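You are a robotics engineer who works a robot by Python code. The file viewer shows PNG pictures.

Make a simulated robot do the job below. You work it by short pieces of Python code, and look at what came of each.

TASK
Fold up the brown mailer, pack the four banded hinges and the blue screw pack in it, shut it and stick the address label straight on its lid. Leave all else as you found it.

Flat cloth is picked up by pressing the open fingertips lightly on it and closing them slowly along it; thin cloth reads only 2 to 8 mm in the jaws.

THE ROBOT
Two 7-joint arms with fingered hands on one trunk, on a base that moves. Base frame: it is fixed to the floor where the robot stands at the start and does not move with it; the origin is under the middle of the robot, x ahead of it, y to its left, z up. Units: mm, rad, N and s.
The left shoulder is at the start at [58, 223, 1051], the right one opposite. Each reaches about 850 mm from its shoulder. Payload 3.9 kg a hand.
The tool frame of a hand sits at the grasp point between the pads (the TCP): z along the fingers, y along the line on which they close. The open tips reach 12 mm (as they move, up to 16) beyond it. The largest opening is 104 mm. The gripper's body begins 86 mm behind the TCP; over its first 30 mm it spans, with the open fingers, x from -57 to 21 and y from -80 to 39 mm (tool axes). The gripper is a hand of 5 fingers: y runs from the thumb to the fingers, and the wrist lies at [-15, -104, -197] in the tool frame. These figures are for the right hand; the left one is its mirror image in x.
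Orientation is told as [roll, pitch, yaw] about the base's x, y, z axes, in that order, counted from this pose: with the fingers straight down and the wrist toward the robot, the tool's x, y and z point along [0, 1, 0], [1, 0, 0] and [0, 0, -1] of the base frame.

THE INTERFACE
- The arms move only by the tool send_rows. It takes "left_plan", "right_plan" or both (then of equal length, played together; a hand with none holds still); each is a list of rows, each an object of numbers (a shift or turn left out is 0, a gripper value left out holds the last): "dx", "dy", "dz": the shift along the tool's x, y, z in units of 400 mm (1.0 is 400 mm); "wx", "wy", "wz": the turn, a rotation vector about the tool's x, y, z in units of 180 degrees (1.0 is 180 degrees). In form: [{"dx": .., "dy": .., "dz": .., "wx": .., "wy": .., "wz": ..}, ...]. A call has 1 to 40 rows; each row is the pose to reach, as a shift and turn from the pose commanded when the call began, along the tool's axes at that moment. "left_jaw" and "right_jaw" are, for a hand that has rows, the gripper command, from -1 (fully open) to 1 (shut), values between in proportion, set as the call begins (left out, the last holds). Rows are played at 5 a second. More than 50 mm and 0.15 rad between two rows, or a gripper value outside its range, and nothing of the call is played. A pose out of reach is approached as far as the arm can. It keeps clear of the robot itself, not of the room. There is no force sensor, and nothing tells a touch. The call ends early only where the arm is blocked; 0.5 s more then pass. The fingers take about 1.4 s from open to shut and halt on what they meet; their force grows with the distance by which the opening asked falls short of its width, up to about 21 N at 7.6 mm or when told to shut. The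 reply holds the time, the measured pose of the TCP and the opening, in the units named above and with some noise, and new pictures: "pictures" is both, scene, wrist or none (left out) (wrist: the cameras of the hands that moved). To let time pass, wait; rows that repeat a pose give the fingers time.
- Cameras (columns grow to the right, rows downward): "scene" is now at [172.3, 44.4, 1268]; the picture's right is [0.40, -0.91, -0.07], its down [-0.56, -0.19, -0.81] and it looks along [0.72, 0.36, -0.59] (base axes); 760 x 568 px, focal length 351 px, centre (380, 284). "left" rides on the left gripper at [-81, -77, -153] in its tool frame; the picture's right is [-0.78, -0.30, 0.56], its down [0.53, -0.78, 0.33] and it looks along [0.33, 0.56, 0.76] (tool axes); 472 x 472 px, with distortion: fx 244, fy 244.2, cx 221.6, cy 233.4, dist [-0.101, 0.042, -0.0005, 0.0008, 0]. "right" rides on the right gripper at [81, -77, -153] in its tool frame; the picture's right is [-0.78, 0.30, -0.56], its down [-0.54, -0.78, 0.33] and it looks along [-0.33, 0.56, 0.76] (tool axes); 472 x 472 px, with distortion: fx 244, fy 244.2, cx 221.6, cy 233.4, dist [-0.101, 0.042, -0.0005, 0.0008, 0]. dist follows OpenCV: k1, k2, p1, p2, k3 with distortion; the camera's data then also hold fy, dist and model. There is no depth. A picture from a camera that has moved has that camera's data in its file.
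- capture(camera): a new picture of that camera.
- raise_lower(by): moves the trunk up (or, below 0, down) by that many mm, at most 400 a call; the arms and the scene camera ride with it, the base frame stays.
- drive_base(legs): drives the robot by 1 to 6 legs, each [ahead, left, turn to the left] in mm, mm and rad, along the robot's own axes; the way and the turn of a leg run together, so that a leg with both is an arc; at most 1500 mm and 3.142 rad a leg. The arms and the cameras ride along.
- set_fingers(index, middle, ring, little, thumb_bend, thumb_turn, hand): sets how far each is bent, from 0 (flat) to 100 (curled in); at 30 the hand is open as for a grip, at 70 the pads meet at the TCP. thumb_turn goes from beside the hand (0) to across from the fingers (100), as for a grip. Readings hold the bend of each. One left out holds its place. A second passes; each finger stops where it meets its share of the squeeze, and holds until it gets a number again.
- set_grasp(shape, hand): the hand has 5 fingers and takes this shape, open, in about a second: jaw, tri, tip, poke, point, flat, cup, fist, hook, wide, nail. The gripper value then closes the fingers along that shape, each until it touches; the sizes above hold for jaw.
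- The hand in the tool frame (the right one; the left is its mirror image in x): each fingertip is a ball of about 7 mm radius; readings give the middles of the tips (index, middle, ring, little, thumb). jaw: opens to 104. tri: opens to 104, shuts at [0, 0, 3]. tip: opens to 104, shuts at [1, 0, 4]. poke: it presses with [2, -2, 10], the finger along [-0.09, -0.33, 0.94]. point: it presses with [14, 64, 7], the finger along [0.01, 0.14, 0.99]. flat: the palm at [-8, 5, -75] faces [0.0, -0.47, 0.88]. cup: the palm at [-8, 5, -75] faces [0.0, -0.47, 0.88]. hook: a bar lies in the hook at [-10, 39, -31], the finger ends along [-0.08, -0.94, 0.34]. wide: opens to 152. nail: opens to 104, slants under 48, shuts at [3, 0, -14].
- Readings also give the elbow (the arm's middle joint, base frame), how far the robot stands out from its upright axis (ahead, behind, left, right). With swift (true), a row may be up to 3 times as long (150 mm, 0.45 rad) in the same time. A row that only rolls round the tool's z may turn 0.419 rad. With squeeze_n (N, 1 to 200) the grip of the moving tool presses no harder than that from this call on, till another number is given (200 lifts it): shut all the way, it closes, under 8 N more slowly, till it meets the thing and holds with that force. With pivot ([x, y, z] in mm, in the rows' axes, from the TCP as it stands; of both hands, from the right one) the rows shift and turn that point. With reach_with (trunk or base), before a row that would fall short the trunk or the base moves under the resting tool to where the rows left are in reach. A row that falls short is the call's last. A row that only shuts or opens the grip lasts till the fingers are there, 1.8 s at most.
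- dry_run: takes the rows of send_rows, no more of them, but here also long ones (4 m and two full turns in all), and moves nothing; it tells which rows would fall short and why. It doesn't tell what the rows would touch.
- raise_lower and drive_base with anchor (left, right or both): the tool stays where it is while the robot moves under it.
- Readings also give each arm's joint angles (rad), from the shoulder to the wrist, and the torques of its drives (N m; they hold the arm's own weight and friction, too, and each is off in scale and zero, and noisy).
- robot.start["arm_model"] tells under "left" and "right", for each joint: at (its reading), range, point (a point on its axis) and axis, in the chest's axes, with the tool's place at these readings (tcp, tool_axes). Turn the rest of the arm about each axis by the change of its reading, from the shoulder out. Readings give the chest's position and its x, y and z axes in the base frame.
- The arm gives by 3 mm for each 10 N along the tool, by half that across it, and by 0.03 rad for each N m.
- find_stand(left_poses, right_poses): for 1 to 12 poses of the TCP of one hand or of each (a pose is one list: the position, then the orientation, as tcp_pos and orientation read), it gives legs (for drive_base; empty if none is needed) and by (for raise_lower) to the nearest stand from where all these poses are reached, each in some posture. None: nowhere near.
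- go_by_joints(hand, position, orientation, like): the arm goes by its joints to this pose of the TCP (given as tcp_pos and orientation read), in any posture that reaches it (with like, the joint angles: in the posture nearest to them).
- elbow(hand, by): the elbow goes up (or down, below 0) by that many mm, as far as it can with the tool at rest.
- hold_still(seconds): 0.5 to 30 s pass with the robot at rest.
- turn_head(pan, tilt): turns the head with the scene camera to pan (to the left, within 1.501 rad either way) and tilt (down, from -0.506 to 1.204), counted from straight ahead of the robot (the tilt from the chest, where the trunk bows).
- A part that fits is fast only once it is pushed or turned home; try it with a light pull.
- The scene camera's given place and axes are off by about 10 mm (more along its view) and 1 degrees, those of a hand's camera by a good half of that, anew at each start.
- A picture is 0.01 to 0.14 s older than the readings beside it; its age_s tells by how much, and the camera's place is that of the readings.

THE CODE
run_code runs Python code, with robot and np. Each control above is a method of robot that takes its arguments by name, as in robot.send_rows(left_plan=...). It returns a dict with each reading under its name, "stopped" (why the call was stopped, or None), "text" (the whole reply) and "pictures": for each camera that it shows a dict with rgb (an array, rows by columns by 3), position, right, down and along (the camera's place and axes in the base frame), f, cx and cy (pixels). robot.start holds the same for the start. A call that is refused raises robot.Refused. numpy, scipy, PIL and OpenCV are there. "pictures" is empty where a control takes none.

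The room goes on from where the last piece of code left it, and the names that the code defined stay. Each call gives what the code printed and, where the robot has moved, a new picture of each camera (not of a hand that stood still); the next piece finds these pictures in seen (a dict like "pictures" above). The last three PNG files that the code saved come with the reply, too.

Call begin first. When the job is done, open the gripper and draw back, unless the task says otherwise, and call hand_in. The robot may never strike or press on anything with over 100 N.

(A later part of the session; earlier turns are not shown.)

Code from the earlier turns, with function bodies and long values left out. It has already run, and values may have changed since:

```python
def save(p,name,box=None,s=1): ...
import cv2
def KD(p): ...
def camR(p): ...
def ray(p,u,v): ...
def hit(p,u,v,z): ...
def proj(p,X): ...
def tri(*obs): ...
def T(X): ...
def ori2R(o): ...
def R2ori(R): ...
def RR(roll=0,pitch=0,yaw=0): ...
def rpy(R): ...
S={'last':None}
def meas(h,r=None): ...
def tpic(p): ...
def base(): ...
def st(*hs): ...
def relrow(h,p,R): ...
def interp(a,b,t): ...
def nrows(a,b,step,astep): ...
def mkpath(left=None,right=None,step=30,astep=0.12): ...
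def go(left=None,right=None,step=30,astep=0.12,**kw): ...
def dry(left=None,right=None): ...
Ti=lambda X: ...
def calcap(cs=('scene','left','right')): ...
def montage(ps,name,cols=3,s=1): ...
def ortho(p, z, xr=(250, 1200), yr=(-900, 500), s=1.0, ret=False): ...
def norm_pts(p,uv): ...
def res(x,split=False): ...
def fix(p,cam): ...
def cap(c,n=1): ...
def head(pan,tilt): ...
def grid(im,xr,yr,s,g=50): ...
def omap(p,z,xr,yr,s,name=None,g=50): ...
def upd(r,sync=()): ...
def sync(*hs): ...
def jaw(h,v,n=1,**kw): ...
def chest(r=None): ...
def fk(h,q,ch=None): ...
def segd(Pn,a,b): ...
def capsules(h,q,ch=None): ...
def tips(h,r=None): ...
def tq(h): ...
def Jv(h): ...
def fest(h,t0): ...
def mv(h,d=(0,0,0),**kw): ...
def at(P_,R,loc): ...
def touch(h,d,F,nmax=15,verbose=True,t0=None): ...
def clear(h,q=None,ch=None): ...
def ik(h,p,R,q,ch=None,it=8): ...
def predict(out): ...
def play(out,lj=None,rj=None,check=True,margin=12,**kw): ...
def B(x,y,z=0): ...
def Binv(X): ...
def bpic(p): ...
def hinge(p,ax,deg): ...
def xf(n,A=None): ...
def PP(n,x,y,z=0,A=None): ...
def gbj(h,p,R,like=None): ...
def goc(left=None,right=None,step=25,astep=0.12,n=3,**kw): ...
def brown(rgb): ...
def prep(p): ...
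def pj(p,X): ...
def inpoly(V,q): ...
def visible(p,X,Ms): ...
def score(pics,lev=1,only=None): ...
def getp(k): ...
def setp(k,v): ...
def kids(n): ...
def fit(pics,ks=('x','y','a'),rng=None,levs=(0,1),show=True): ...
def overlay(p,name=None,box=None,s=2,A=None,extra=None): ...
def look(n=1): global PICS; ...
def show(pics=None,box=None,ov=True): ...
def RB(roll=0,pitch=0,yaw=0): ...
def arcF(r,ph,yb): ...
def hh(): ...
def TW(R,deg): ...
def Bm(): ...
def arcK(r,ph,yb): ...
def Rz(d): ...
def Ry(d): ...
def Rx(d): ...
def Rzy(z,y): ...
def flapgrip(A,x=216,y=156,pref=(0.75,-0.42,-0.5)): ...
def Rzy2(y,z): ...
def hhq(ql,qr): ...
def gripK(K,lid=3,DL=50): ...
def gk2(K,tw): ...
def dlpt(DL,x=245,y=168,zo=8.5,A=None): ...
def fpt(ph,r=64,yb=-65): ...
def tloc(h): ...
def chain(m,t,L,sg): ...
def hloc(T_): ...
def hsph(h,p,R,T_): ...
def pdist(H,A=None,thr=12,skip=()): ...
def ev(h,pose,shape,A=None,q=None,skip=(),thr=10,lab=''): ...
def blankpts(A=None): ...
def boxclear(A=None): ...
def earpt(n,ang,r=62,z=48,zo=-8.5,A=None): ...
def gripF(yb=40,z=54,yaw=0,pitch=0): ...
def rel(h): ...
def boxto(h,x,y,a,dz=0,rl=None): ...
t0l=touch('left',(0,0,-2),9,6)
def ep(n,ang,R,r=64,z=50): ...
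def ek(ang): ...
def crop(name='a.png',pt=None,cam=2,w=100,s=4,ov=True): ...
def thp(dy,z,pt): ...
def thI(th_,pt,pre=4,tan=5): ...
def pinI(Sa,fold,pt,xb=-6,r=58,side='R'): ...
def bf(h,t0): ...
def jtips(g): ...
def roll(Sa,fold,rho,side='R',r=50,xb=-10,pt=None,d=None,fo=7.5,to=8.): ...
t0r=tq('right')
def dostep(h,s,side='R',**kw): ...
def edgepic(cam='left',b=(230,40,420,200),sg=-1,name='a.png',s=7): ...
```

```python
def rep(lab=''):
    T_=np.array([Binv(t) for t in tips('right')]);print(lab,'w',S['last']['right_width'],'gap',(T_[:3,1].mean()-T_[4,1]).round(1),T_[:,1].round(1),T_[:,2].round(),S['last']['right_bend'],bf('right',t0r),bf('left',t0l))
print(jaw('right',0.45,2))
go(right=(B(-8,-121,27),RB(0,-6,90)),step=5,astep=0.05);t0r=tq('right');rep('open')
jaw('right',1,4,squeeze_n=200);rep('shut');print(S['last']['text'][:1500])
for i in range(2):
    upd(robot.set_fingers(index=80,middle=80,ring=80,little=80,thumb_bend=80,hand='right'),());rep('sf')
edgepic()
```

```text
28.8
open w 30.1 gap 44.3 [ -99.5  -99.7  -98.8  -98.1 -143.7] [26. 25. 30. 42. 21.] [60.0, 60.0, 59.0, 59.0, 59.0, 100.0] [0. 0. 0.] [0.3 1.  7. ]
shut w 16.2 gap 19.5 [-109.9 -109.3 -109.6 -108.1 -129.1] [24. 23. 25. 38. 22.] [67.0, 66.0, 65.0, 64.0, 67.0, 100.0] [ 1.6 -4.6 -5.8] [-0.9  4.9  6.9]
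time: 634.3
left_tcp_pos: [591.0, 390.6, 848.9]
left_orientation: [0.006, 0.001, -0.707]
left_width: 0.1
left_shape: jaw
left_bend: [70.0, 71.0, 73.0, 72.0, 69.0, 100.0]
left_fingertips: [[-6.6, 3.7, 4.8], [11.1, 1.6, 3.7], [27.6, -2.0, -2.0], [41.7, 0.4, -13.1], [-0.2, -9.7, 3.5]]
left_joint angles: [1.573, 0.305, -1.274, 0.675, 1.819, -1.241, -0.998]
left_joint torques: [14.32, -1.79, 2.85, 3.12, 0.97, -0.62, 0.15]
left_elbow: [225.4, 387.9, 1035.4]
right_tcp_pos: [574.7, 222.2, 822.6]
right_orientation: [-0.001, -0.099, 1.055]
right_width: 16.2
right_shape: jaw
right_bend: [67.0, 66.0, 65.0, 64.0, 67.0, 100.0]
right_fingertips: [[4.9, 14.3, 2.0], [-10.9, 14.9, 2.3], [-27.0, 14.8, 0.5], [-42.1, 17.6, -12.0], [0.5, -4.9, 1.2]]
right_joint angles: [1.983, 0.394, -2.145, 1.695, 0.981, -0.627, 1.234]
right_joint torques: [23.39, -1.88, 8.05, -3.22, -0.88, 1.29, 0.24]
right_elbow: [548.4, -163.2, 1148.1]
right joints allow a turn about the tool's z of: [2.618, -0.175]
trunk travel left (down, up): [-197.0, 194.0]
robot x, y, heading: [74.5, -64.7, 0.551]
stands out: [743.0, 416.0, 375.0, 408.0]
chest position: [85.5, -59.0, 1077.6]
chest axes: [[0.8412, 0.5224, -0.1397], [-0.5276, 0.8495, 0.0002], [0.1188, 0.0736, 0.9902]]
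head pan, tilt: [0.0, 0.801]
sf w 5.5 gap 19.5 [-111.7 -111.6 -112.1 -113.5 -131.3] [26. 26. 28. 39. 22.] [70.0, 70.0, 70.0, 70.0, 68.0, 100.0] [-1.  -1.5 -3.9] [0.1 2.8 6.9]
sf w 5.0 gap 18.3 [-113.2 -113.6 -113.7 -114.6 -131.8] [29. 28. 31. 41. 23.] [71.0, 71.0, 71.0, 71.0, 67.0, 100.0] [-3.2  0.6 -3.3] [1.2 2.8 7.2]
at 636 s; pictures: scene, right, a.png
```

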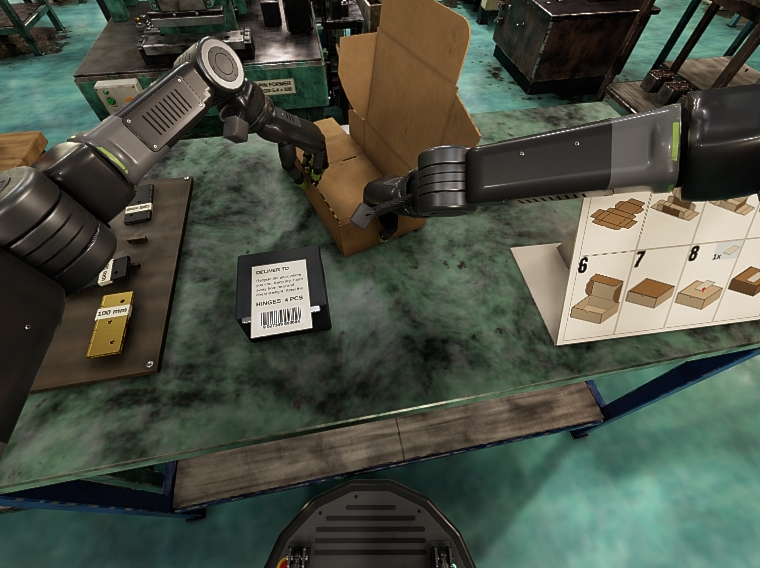

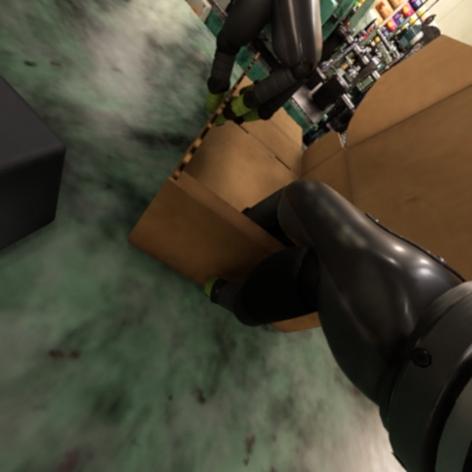

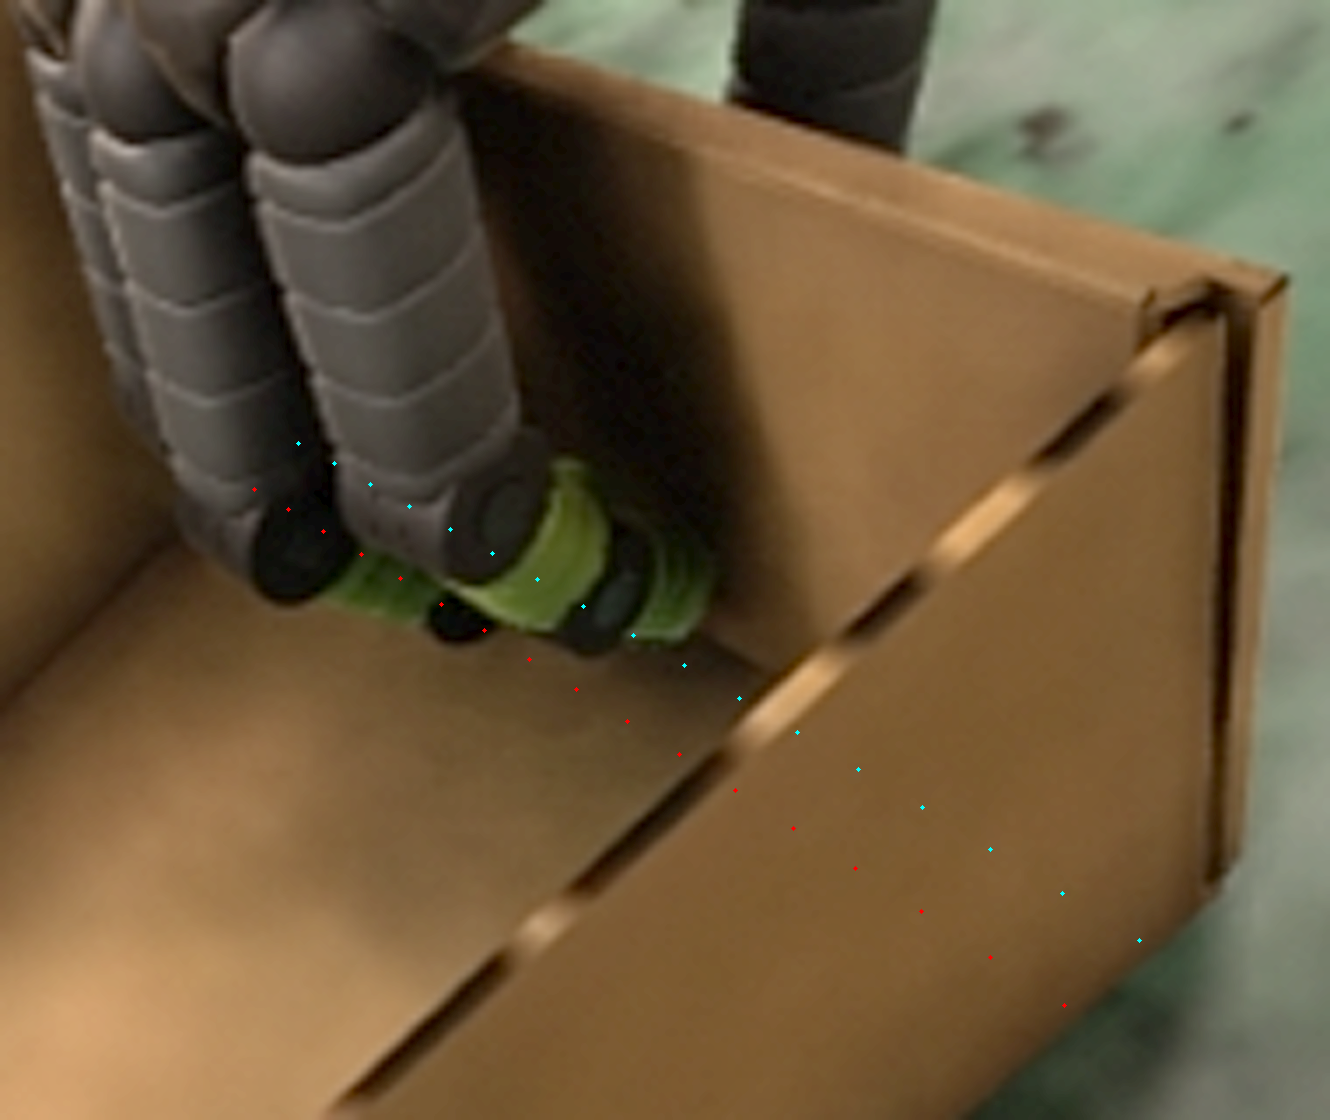

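```python
go(right=(B(-8,-121,26),RB(0,-3,90)),step=4,astep=0.04);rep('down')
jaw('right',0.5,3);rep('o1')
jaw('right',0.2,3);rep('o2')
mv('right',(0,0,25))
edgepic(name='a.png',s=7)
```

```text
down w 4.6 gap 18.6 [-114.2 -113.6 -115.6 -115.  -133.1] [25. 26. 28. 39. 21.] [71.0, 71.0, 71.0, 71.0, 67.0, 100.0] [-3.7 -0.4 -2.8] [1.7 3.1 6.9]
o1 w 27.5 gap 41.3 [-101.3 -101.9 -100.7  -99.9 -142.6] [23. 23. 27. 40. 22.] [60.0, 60.0, 60.0, 61.0, 59.0, 100.0] [-0.6  0.4 -1.5] [1.3 1.4 7.2]
o2 w 43.2 gap 56.0 [ -94.1  -93.2  -94.1  -92.9 -149.8] [24. 23. 28. 40. 21.] [54.0, 54.0, 54.0, 55.0, 52.0, 100.0] [-0.5  0.4 -1.4] [0.8 1.6 7.8]
at 641 s; pictures: scene, right, a.png
```

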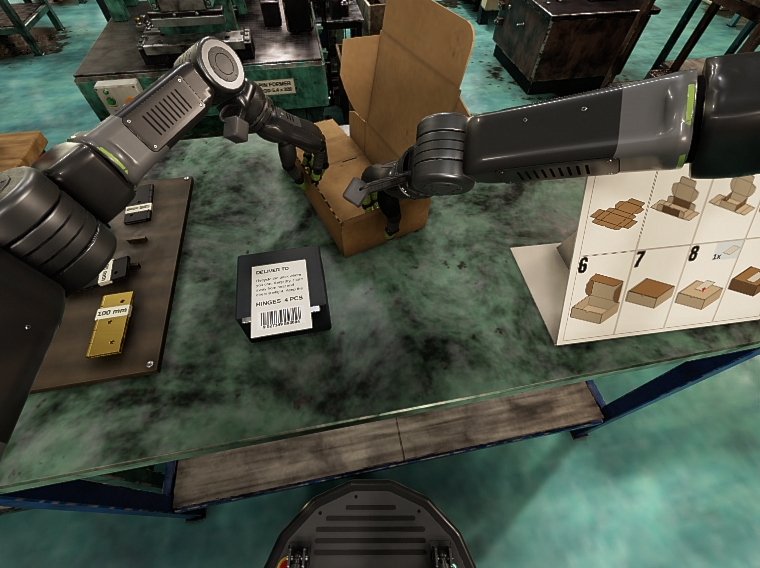

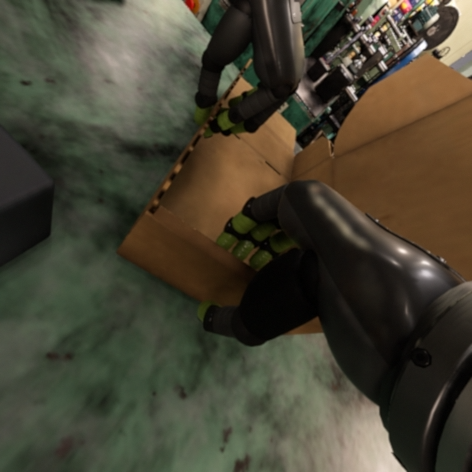

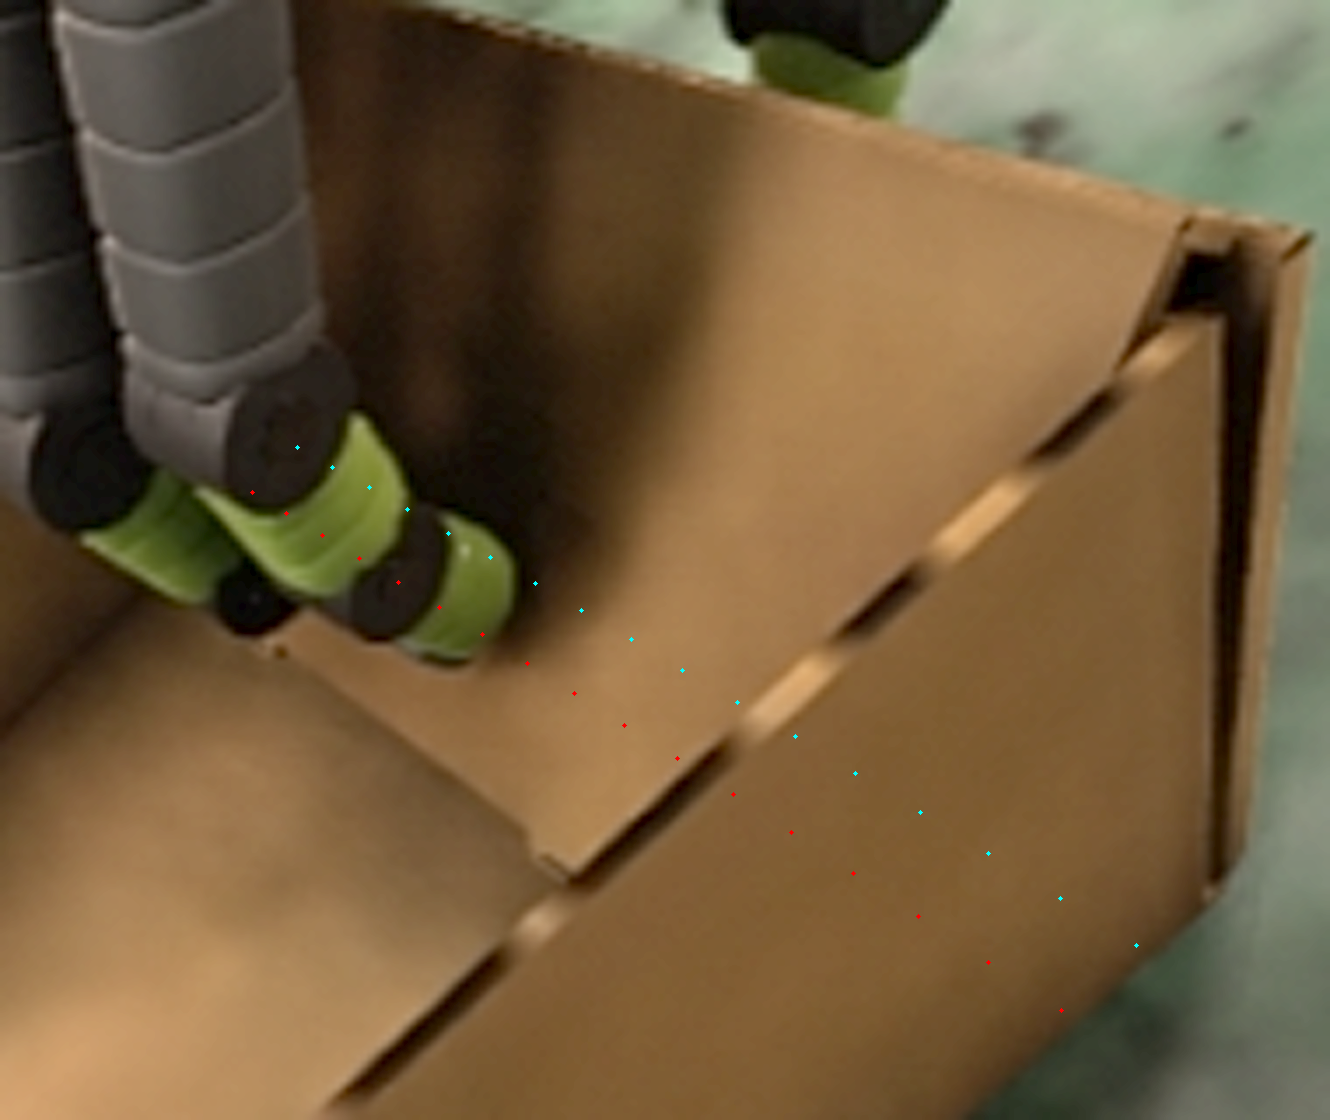

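```python
def section(n=5,xb=-79,cam='left',yr=(-136,-104),zr=(62,94),s=26):
    p=cap(cam,n);ys=np.arange(yr[1],yr[0],-1/s);zs=np.arange(zr[1],zr[0],-1/s)
    Y,Z=np.meshgrid(ys,zs);c,Rb=Bm();X=c+np.stack([np.full(Y.size,xb),Y.ravel(),Z.ravel()],1)@Rb.T
    u=pj(p,X).astype(np.float32);im=cv2.remap(p['rgb'],u[:,0].reshape(Y.shape),u[:,1].reshape(Y.shape),cv2.INTER_CUBIC)
    im=(255*np.clip(im/255*1.6,0,1)**0.7).astype(np.uint8).copy()
    for y in range(yr[0]+1,yr[1]):
        for z in range(zr[0]+1,zr[1]):
            if y%5==0 and z%5==0:
                cv2.circle(im,(int((yr[1]-y)*s),int((zr[1]-z)*s)),2,(0,255,255),-1)
                if y%10==0 and z%10==0: cv2.putText(im,f'{y},{z}',(int((yr[1]-y)*s)+3,int((zr[1]-z)*s)),0,.45,(0,255,255))
    return im
im1=section()
jaw('right',0.45,2)
go(right=(B(-8,-121,30),RB(0,-3,90)),step=5,astep=0.05);t0r=tq('right')
jaw('right',1,4);rep('shut');im2=section()
for i in range(2):
    upd(robot.set_fingers(index=78,middle=78,ring=78,little=78,thumb_bend=78,hand='right'),());rep('sf')
im3=section();montage([im1,im2,im3],'a.png',2)
```

```text
shut w 12.1 gap 18.6 [-111.6 -109.7 -109.9 -109.  -129. ] [25. 27. 30. 40. 27.] [68.0, 68.0, 66.0, 67.0, 68.0, 100.0] [ 2.  -5.8 -3.1] [0.9 5.4 6.9]
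sf w 5.2 gap 18.5 [-113.  -113.1 -113.5 -114.2 -131.8] [28. 31. 33. 44. 27.] [71.0, 71.0, 71.0, 72.0, 68.0, 100.0] [-1.1 -1.2 -1.2] [0.3 2.5 6.8]
sf w 4.6 gap 18.1 [-113.7 -114.6 -114.5 -115.7 -132.4] [30. 31. 33. 45. 27.] [71.0, 71.0, 71.0, 72.0, 67.0, 100.0] [-1.5 -0.1  0.1] [1.  1.8 7.2]
at 649 s; pictures: scene, right, a.png
```

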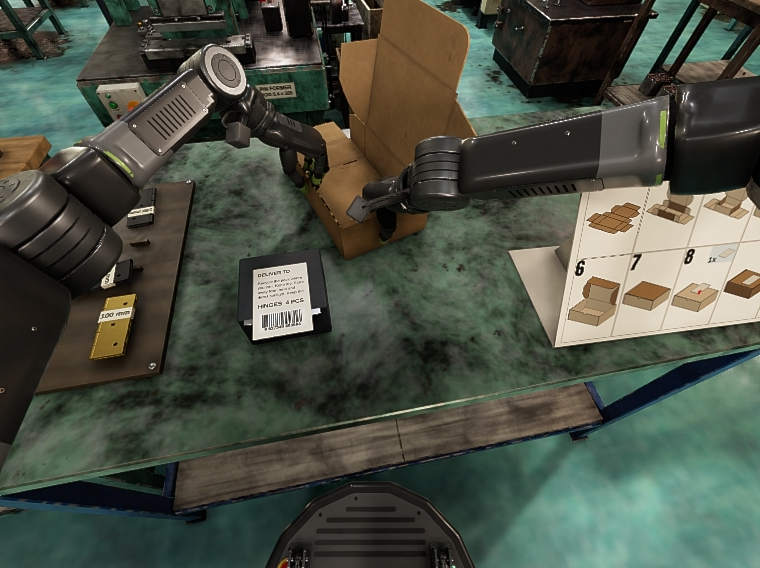

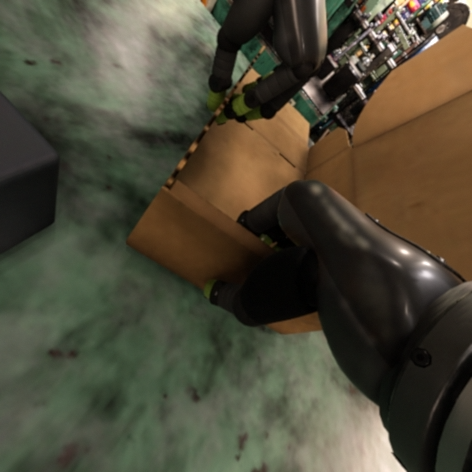

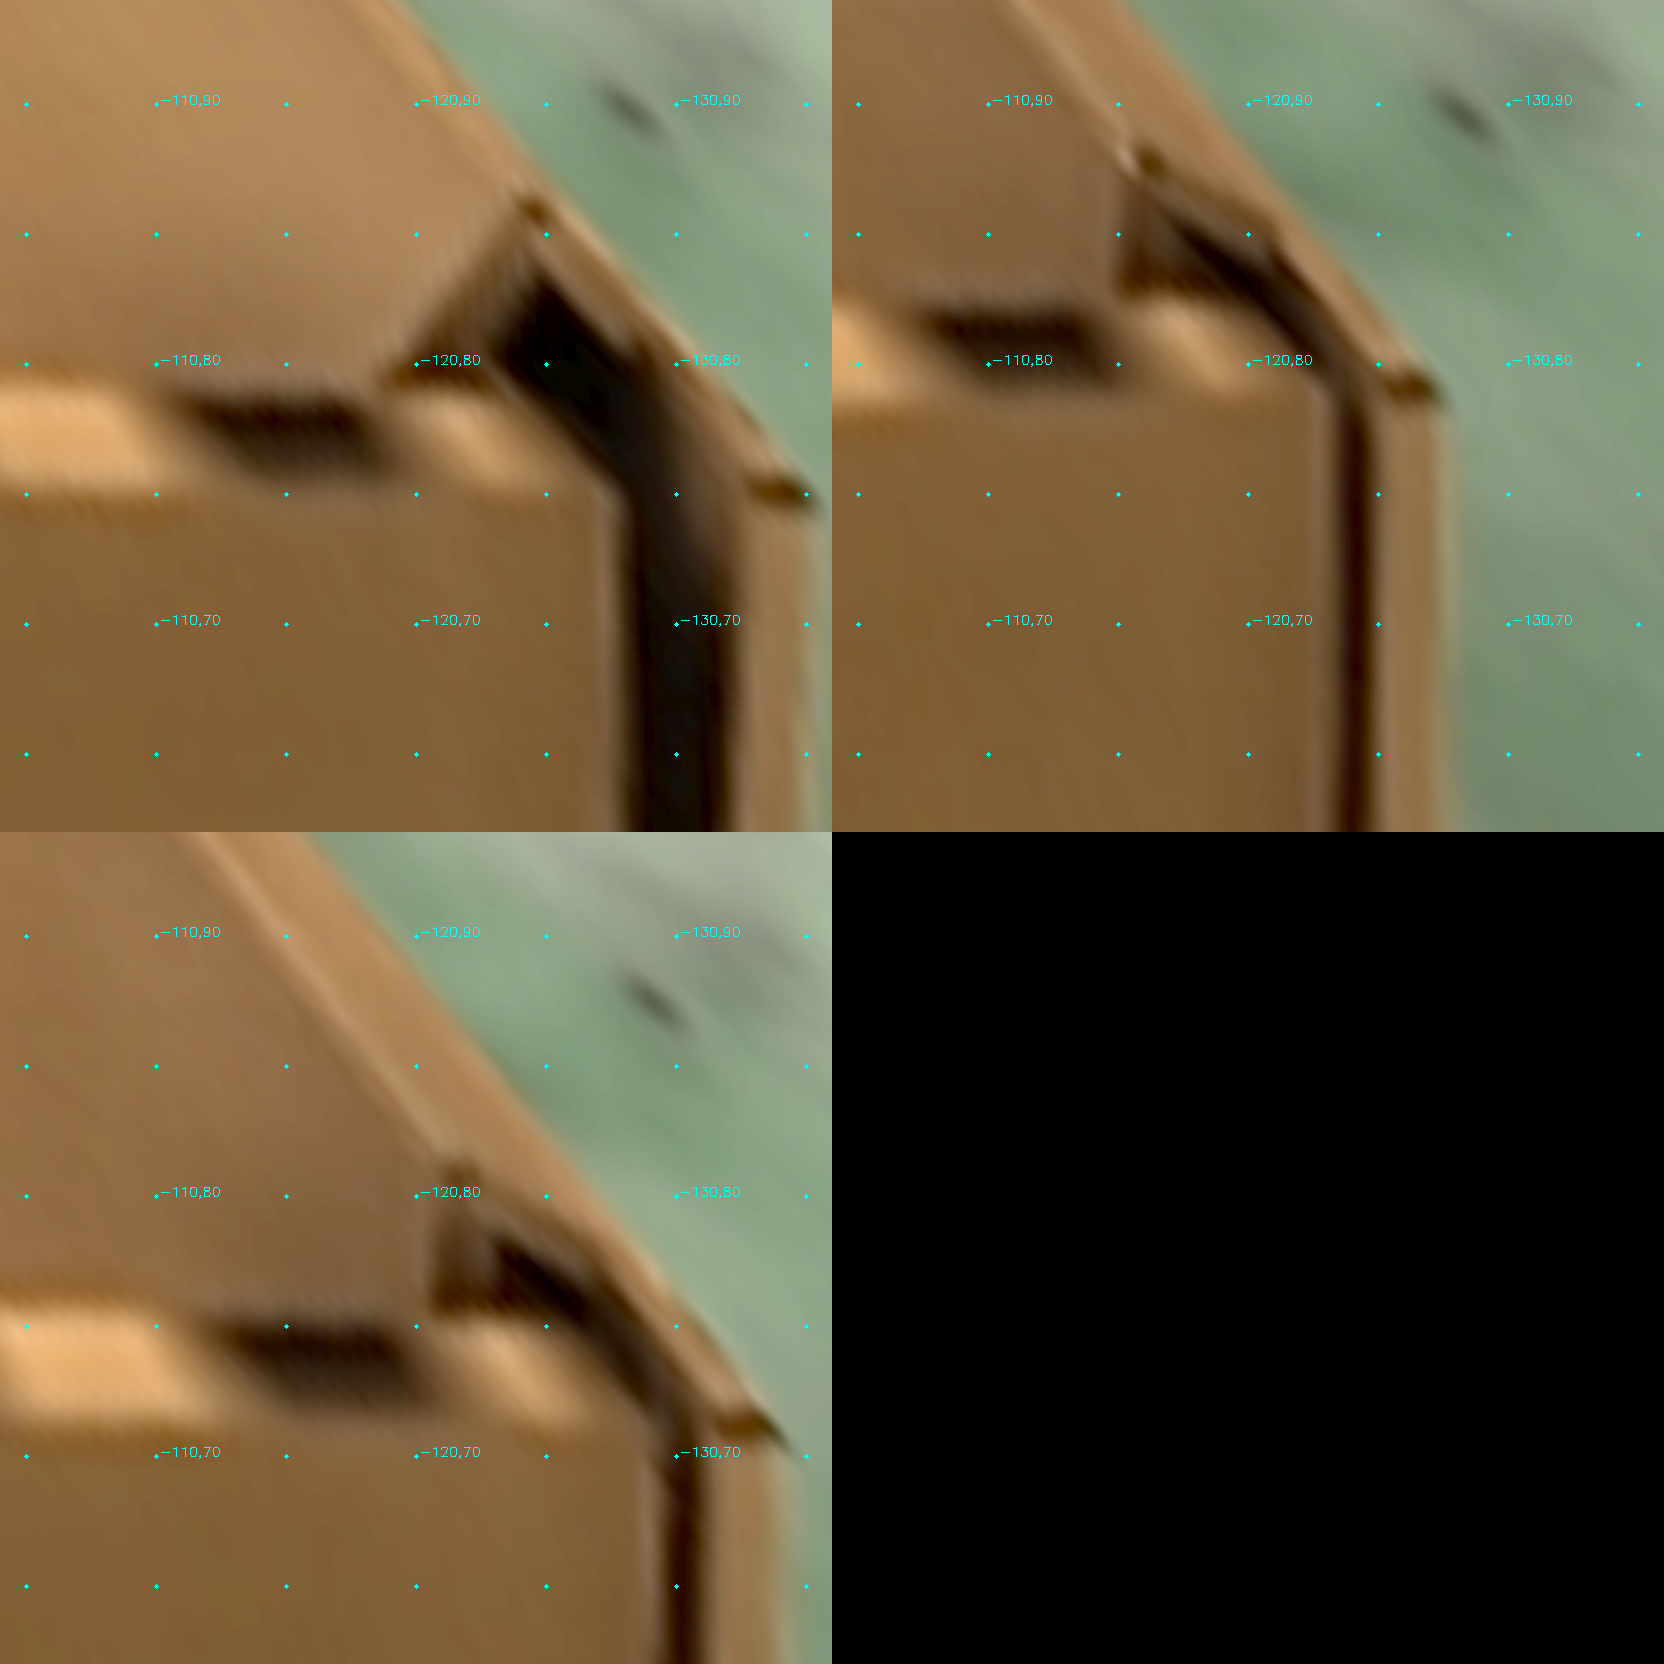

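```python
ims=[]
def sec2(): return section(3,yr=(-136,-110),zr=(64,92),s=18)
for z,pt in ((26,-2),(22,0),(18,1),(14,1)):
    go(right=(B(-8,-121,z),RB(0,pt,90)),step=4,astep=0.04,check=False);rep('z%d'%z);print('   tcp',Binv(meas('right')[0]).round(1));ims.append(sec2())
    if bf('right',t0r)[2]>35: break
montage(ims,'a.png',2)
```

```text
z26 w 4.5 gap 17.8 [-114.  -114.  -113.9 -114.9 -131.8] [27. 29. 30. 43. 25.] [71.0, 72.0, 71.0, 72.0, 67.0, 100.0] [-1.1 -0.4  2.6] [2.1 1.5 6.9]
   tcp [  -9.8 -120.3   28. ]
z22 w 4.5 gap 18.8 [-113.6 -113.6 -113.9 -115.4 -132.5] [26. 27. 30. 41. 23.] [71.0, 72.0, 72.0, 73.0, 67.0, 100.0] [ 0.9 -4.3 11.5] [2.5 3.2 7. ]
   tcp [  -9.9 -119.9   26.2]
z18 w 4.4 gap 18.5 [-115.7 -115.  -116.2 -116.6 -134.1] [25. 28. 31. 42. 22.] [72.0, 72.0, 72.0, 73.0, 67.0, 100.0] [ 0.8 -5.  17.5] [3.9 3.3 6. ]
   tcp [ -10.7 -120.    26.2]
z14 w 4.4 gap 18.2 [-114.4 -115.2 -116.3 -117.9 -133.5] [26. 28. 30. 41. 22.] [72.0, 72.0, 72.0, 73.0, 67.0, 100.0] [ 1.4 -5.7 23.2] [4.1 3.8 6.6]
   tcp [  -9.  -119.3   25.9]
at 651 s; pictures: scene, right, a.png
```

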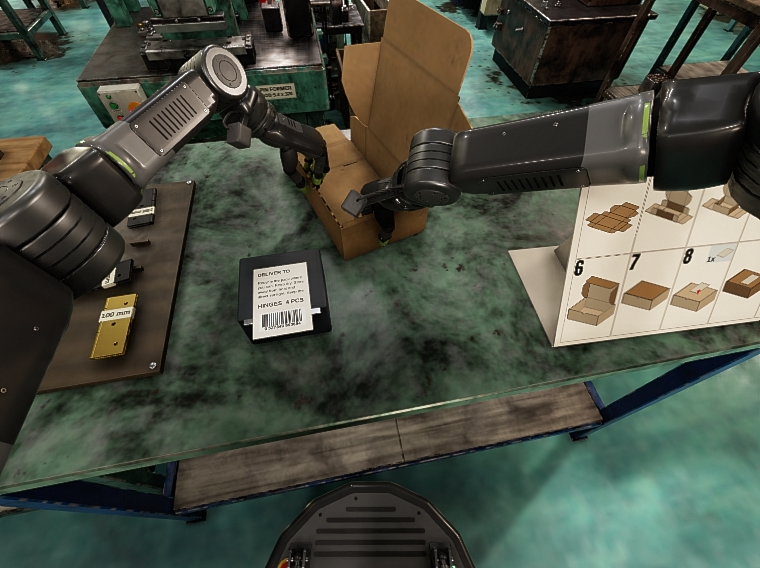

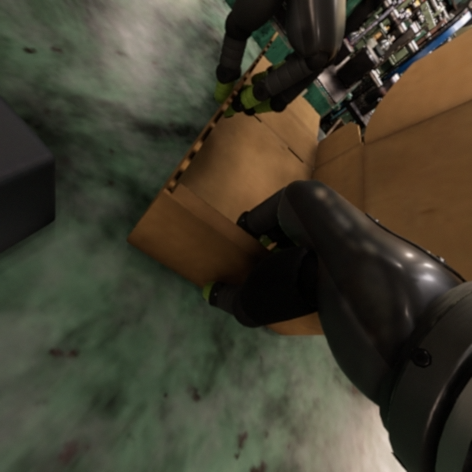

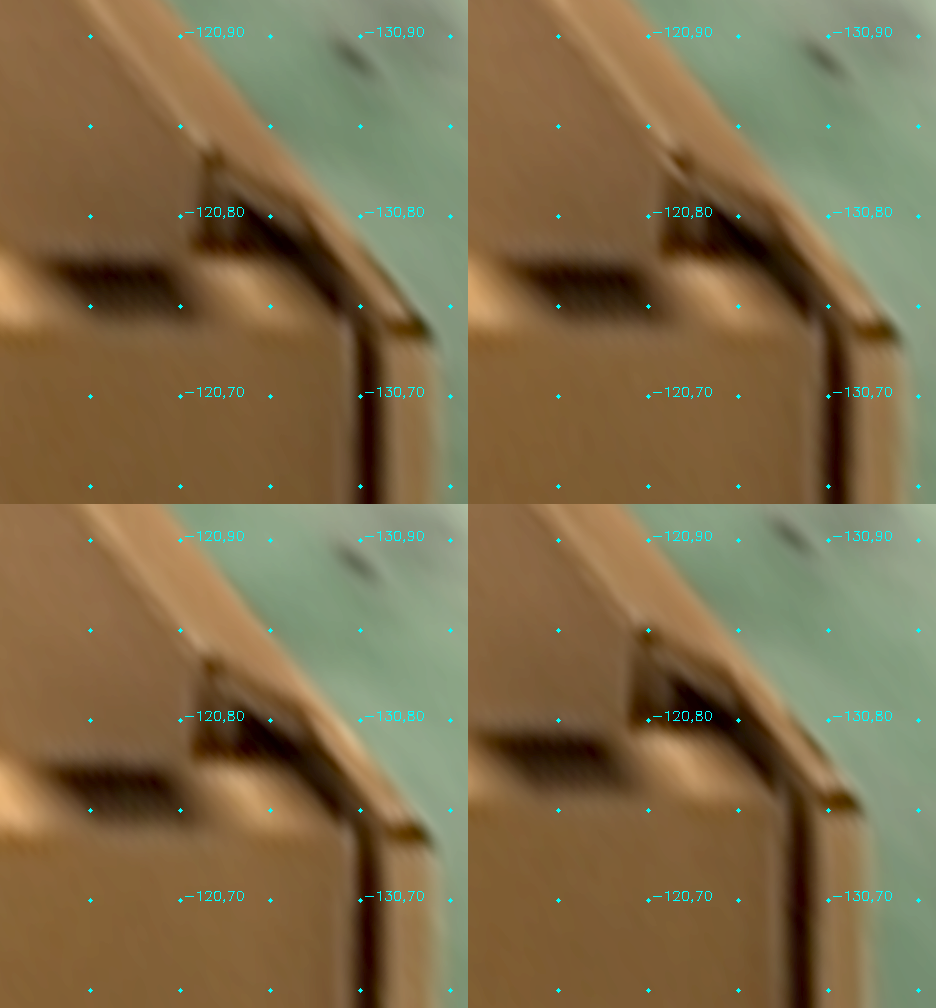

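```python
look(3)
def zoom(p,b,s,gain=1.6,g=0.7):
    im=cv2.resize(p['rgb'][b[1]:b[3],b[0]:b[2]],None,fx=s,fy=s,interpolation=cv2.INTER_CUBIC).astype(float)
    return (255*np.clip(im/255*gain,0,1)**g).astype(np.uint8)
save(zoom(PICS[1],(220,0,440,190),6,2.2),'a.png');save(zoom(PICS[2],(140,160,360,350),6,2.5,0.6),'b.png')
save(zoom(PICS[0],(290,150,450,270),8,2,0.6),'c.png')
```

```text
at 651 s; pictures: a.png, b.png, c.png
```

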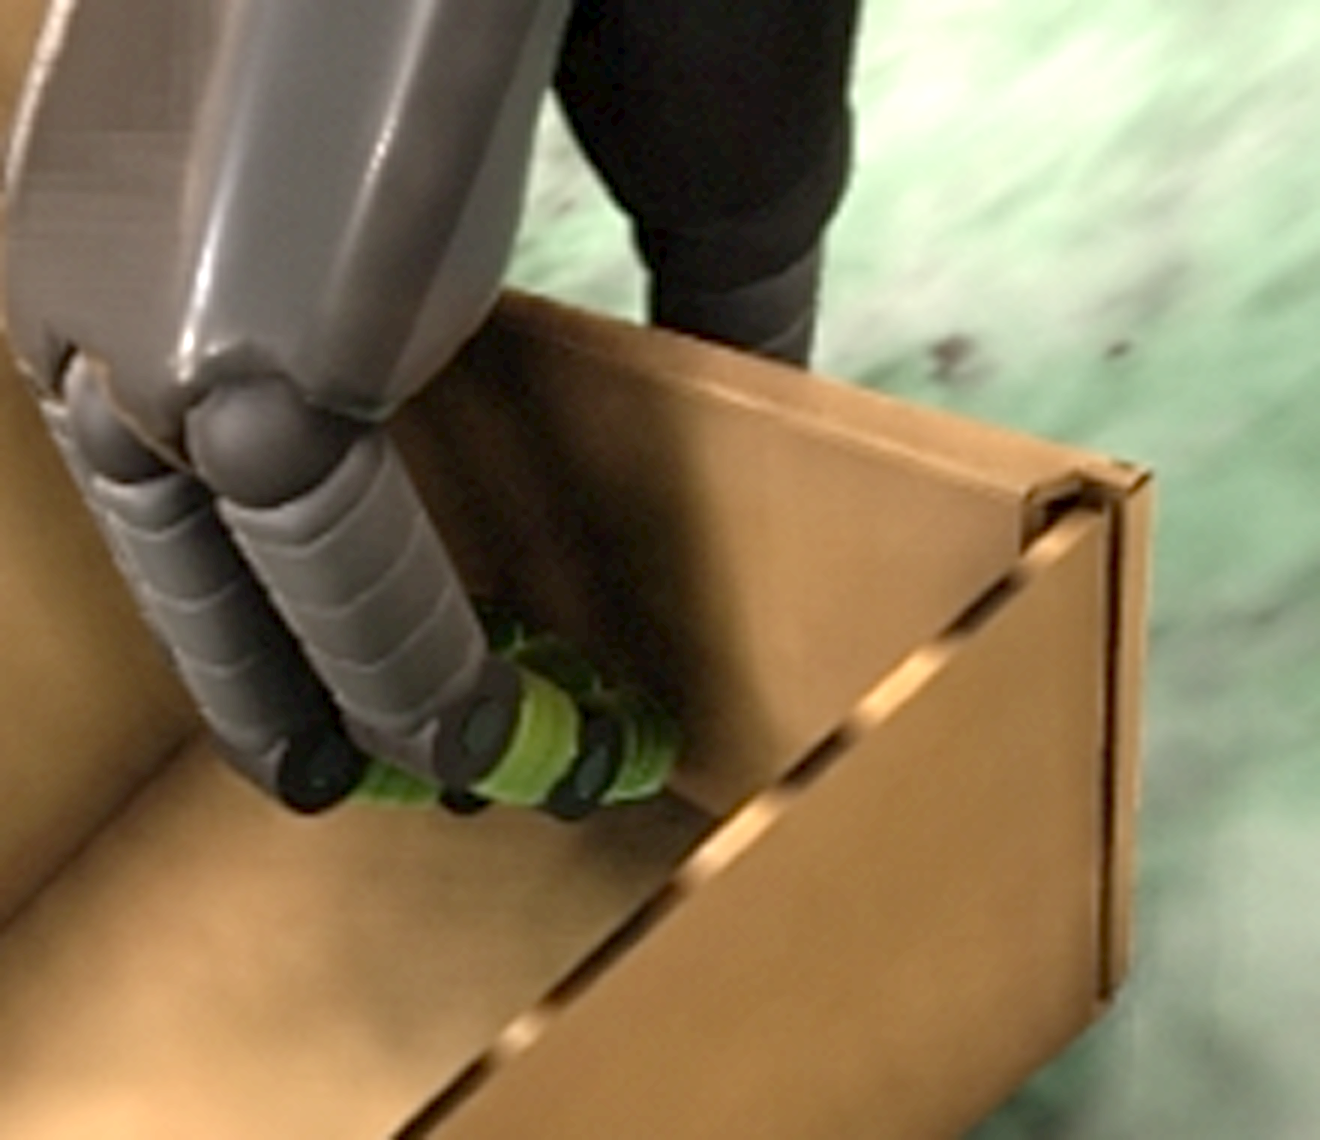

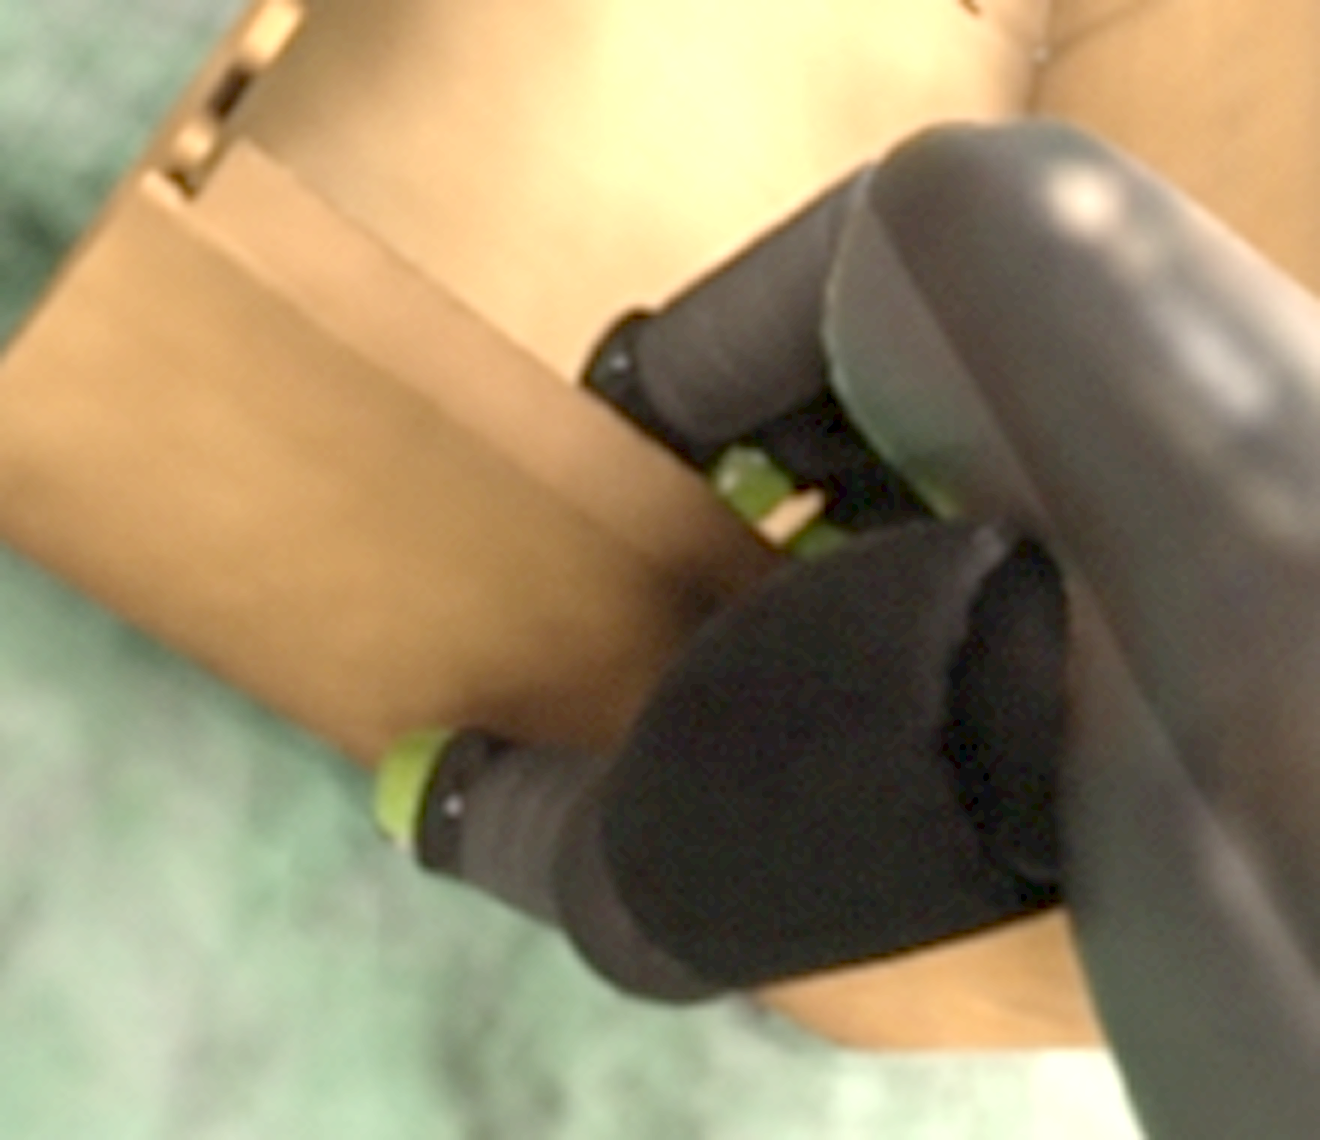

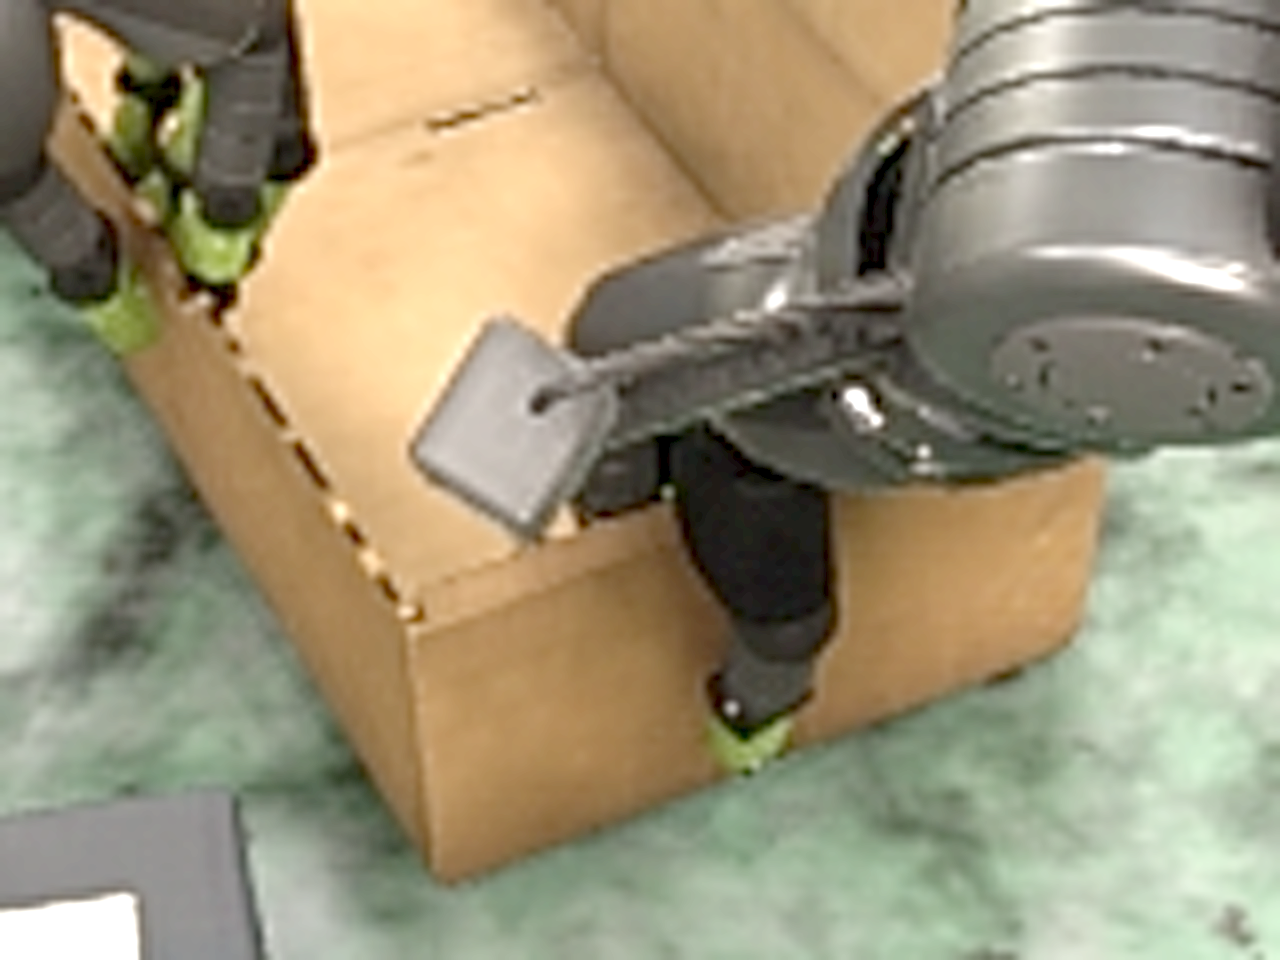

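```python
go(right=(B(-8,-121,28),RB(0,0,90)),step=4,astep=0.04,check=False);rep('up')
go(right=(B(-8,-122,29),RB(0,-16,90)),step=4,astep=0.04);t0r=tq('right');rep('pitch');print(pdist(hsph('right',*meas('right'),tloc('right')),thr=8))
ims=[]
for z in (25,21,17,13,9,5):
    go(right=(B(-8,-122,z),RB(0,-16,90)),step=4,astep=0.04,check=False);rep('z%d'%z);print('   tcp',Binv(meas('right')[0]).round(1));ims.append(sec2())
    if bf('right',t0r)[2]>28 or Binv(tips('right')[4])[2]<9: break
montage(ims,'a.png',3)
look(2);save(zoom(PICS[1],(220,0,440,190),6,2.2),'b.png');save(zoom(PICS[2],(140,160,360,350),6,2.5,0.6),'c.png')
```

```text
up w 4.9 gap 18.7 [-115.7 -116.5 -116.3 -117.7 -134.8] [26. 30. 33. 44. 23.] [72.0, 72.0, 72.0, 73.0, 67.0, 100.0] [-2.5  2.1 -2.4] [ 1.3 -1.2  6.9]
pitch w 5.7 gap 18.5 [-116.6 -117.3 -117.6 -119.7 -135.7] [28. 30. 34. 44. 20.] [71.0, 72.0, 72.0, 72.0, 67.0, 100.0] [0. 0. 0.] [ 2.9 -0.6  5.7]
{'eFR': (-1, 10), 'eKR': (-5, 13), 'SR': (-3, 13), 'TR': (0, 3), 'IR': (-8, 13)}
z25 w 5.7 gap 18.5 [-117.2 -117.9 -118.3 -120.3 -136.3] [27. 29. 32. 43. 19.] [71.0, 72.0, 72.0, 72.0, 67.0, 100.0] [ 0.1 -3.3  5.2] [3.5 0.6 5.8]
   tcp [  -9.6 -122.5   27.1]
z21 w 5.7 gap 18.4 [-117.4 -118.  -118.4 -120.5 -136.4] [27. 29. 32. 43. 19.] [71.0, 72.0, 72.0, 72.0, 67.0, 100.0] [ 0.8 -5.4 14.4] [4.5 1.2 5.4]
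   tcp [  -9.7 -122.6   26.7]
z17 w 5.7 gap 18.5 [-116.5 -117.2 -117.5 -119.6 -135.5] [27. 29. 32. 43. 19.] [71.0, 72.0, 72.0, 72.0, 67.0, 100.0] [ 1.1 -9.1 21.1] [4.7 2.6 5.4]
   tcp [  -9.9 -121.7   26.7]
z13 w 5.8 gap 18.5 [-117.  -117.3 -118.  -120.2 -136. ] [27. 31. 33. 43. 19.] [72.0, 72.0, 72.0, 72.0, 66.0, 100.0] [  2.  -10.1  27.7] [5.4 2.9 5. ]
   tcp [ -10.2 -122.2   27.2]
z9 w 5.9 gap 18.3 [-118.6 -118.8 -120.2 -121.7 -137.5] [25. 29. 31. 42. 17.] [72.0, 72.0, 72.0, 72.0, 66.0, 100.0] [  2.7 -13.3  34. ] [5.6 3.3 4.5]
   tcp [  -9.7 -123.8   25.3]
at 656 s; pictures: scene, right, a.png, b.png, c.png
```

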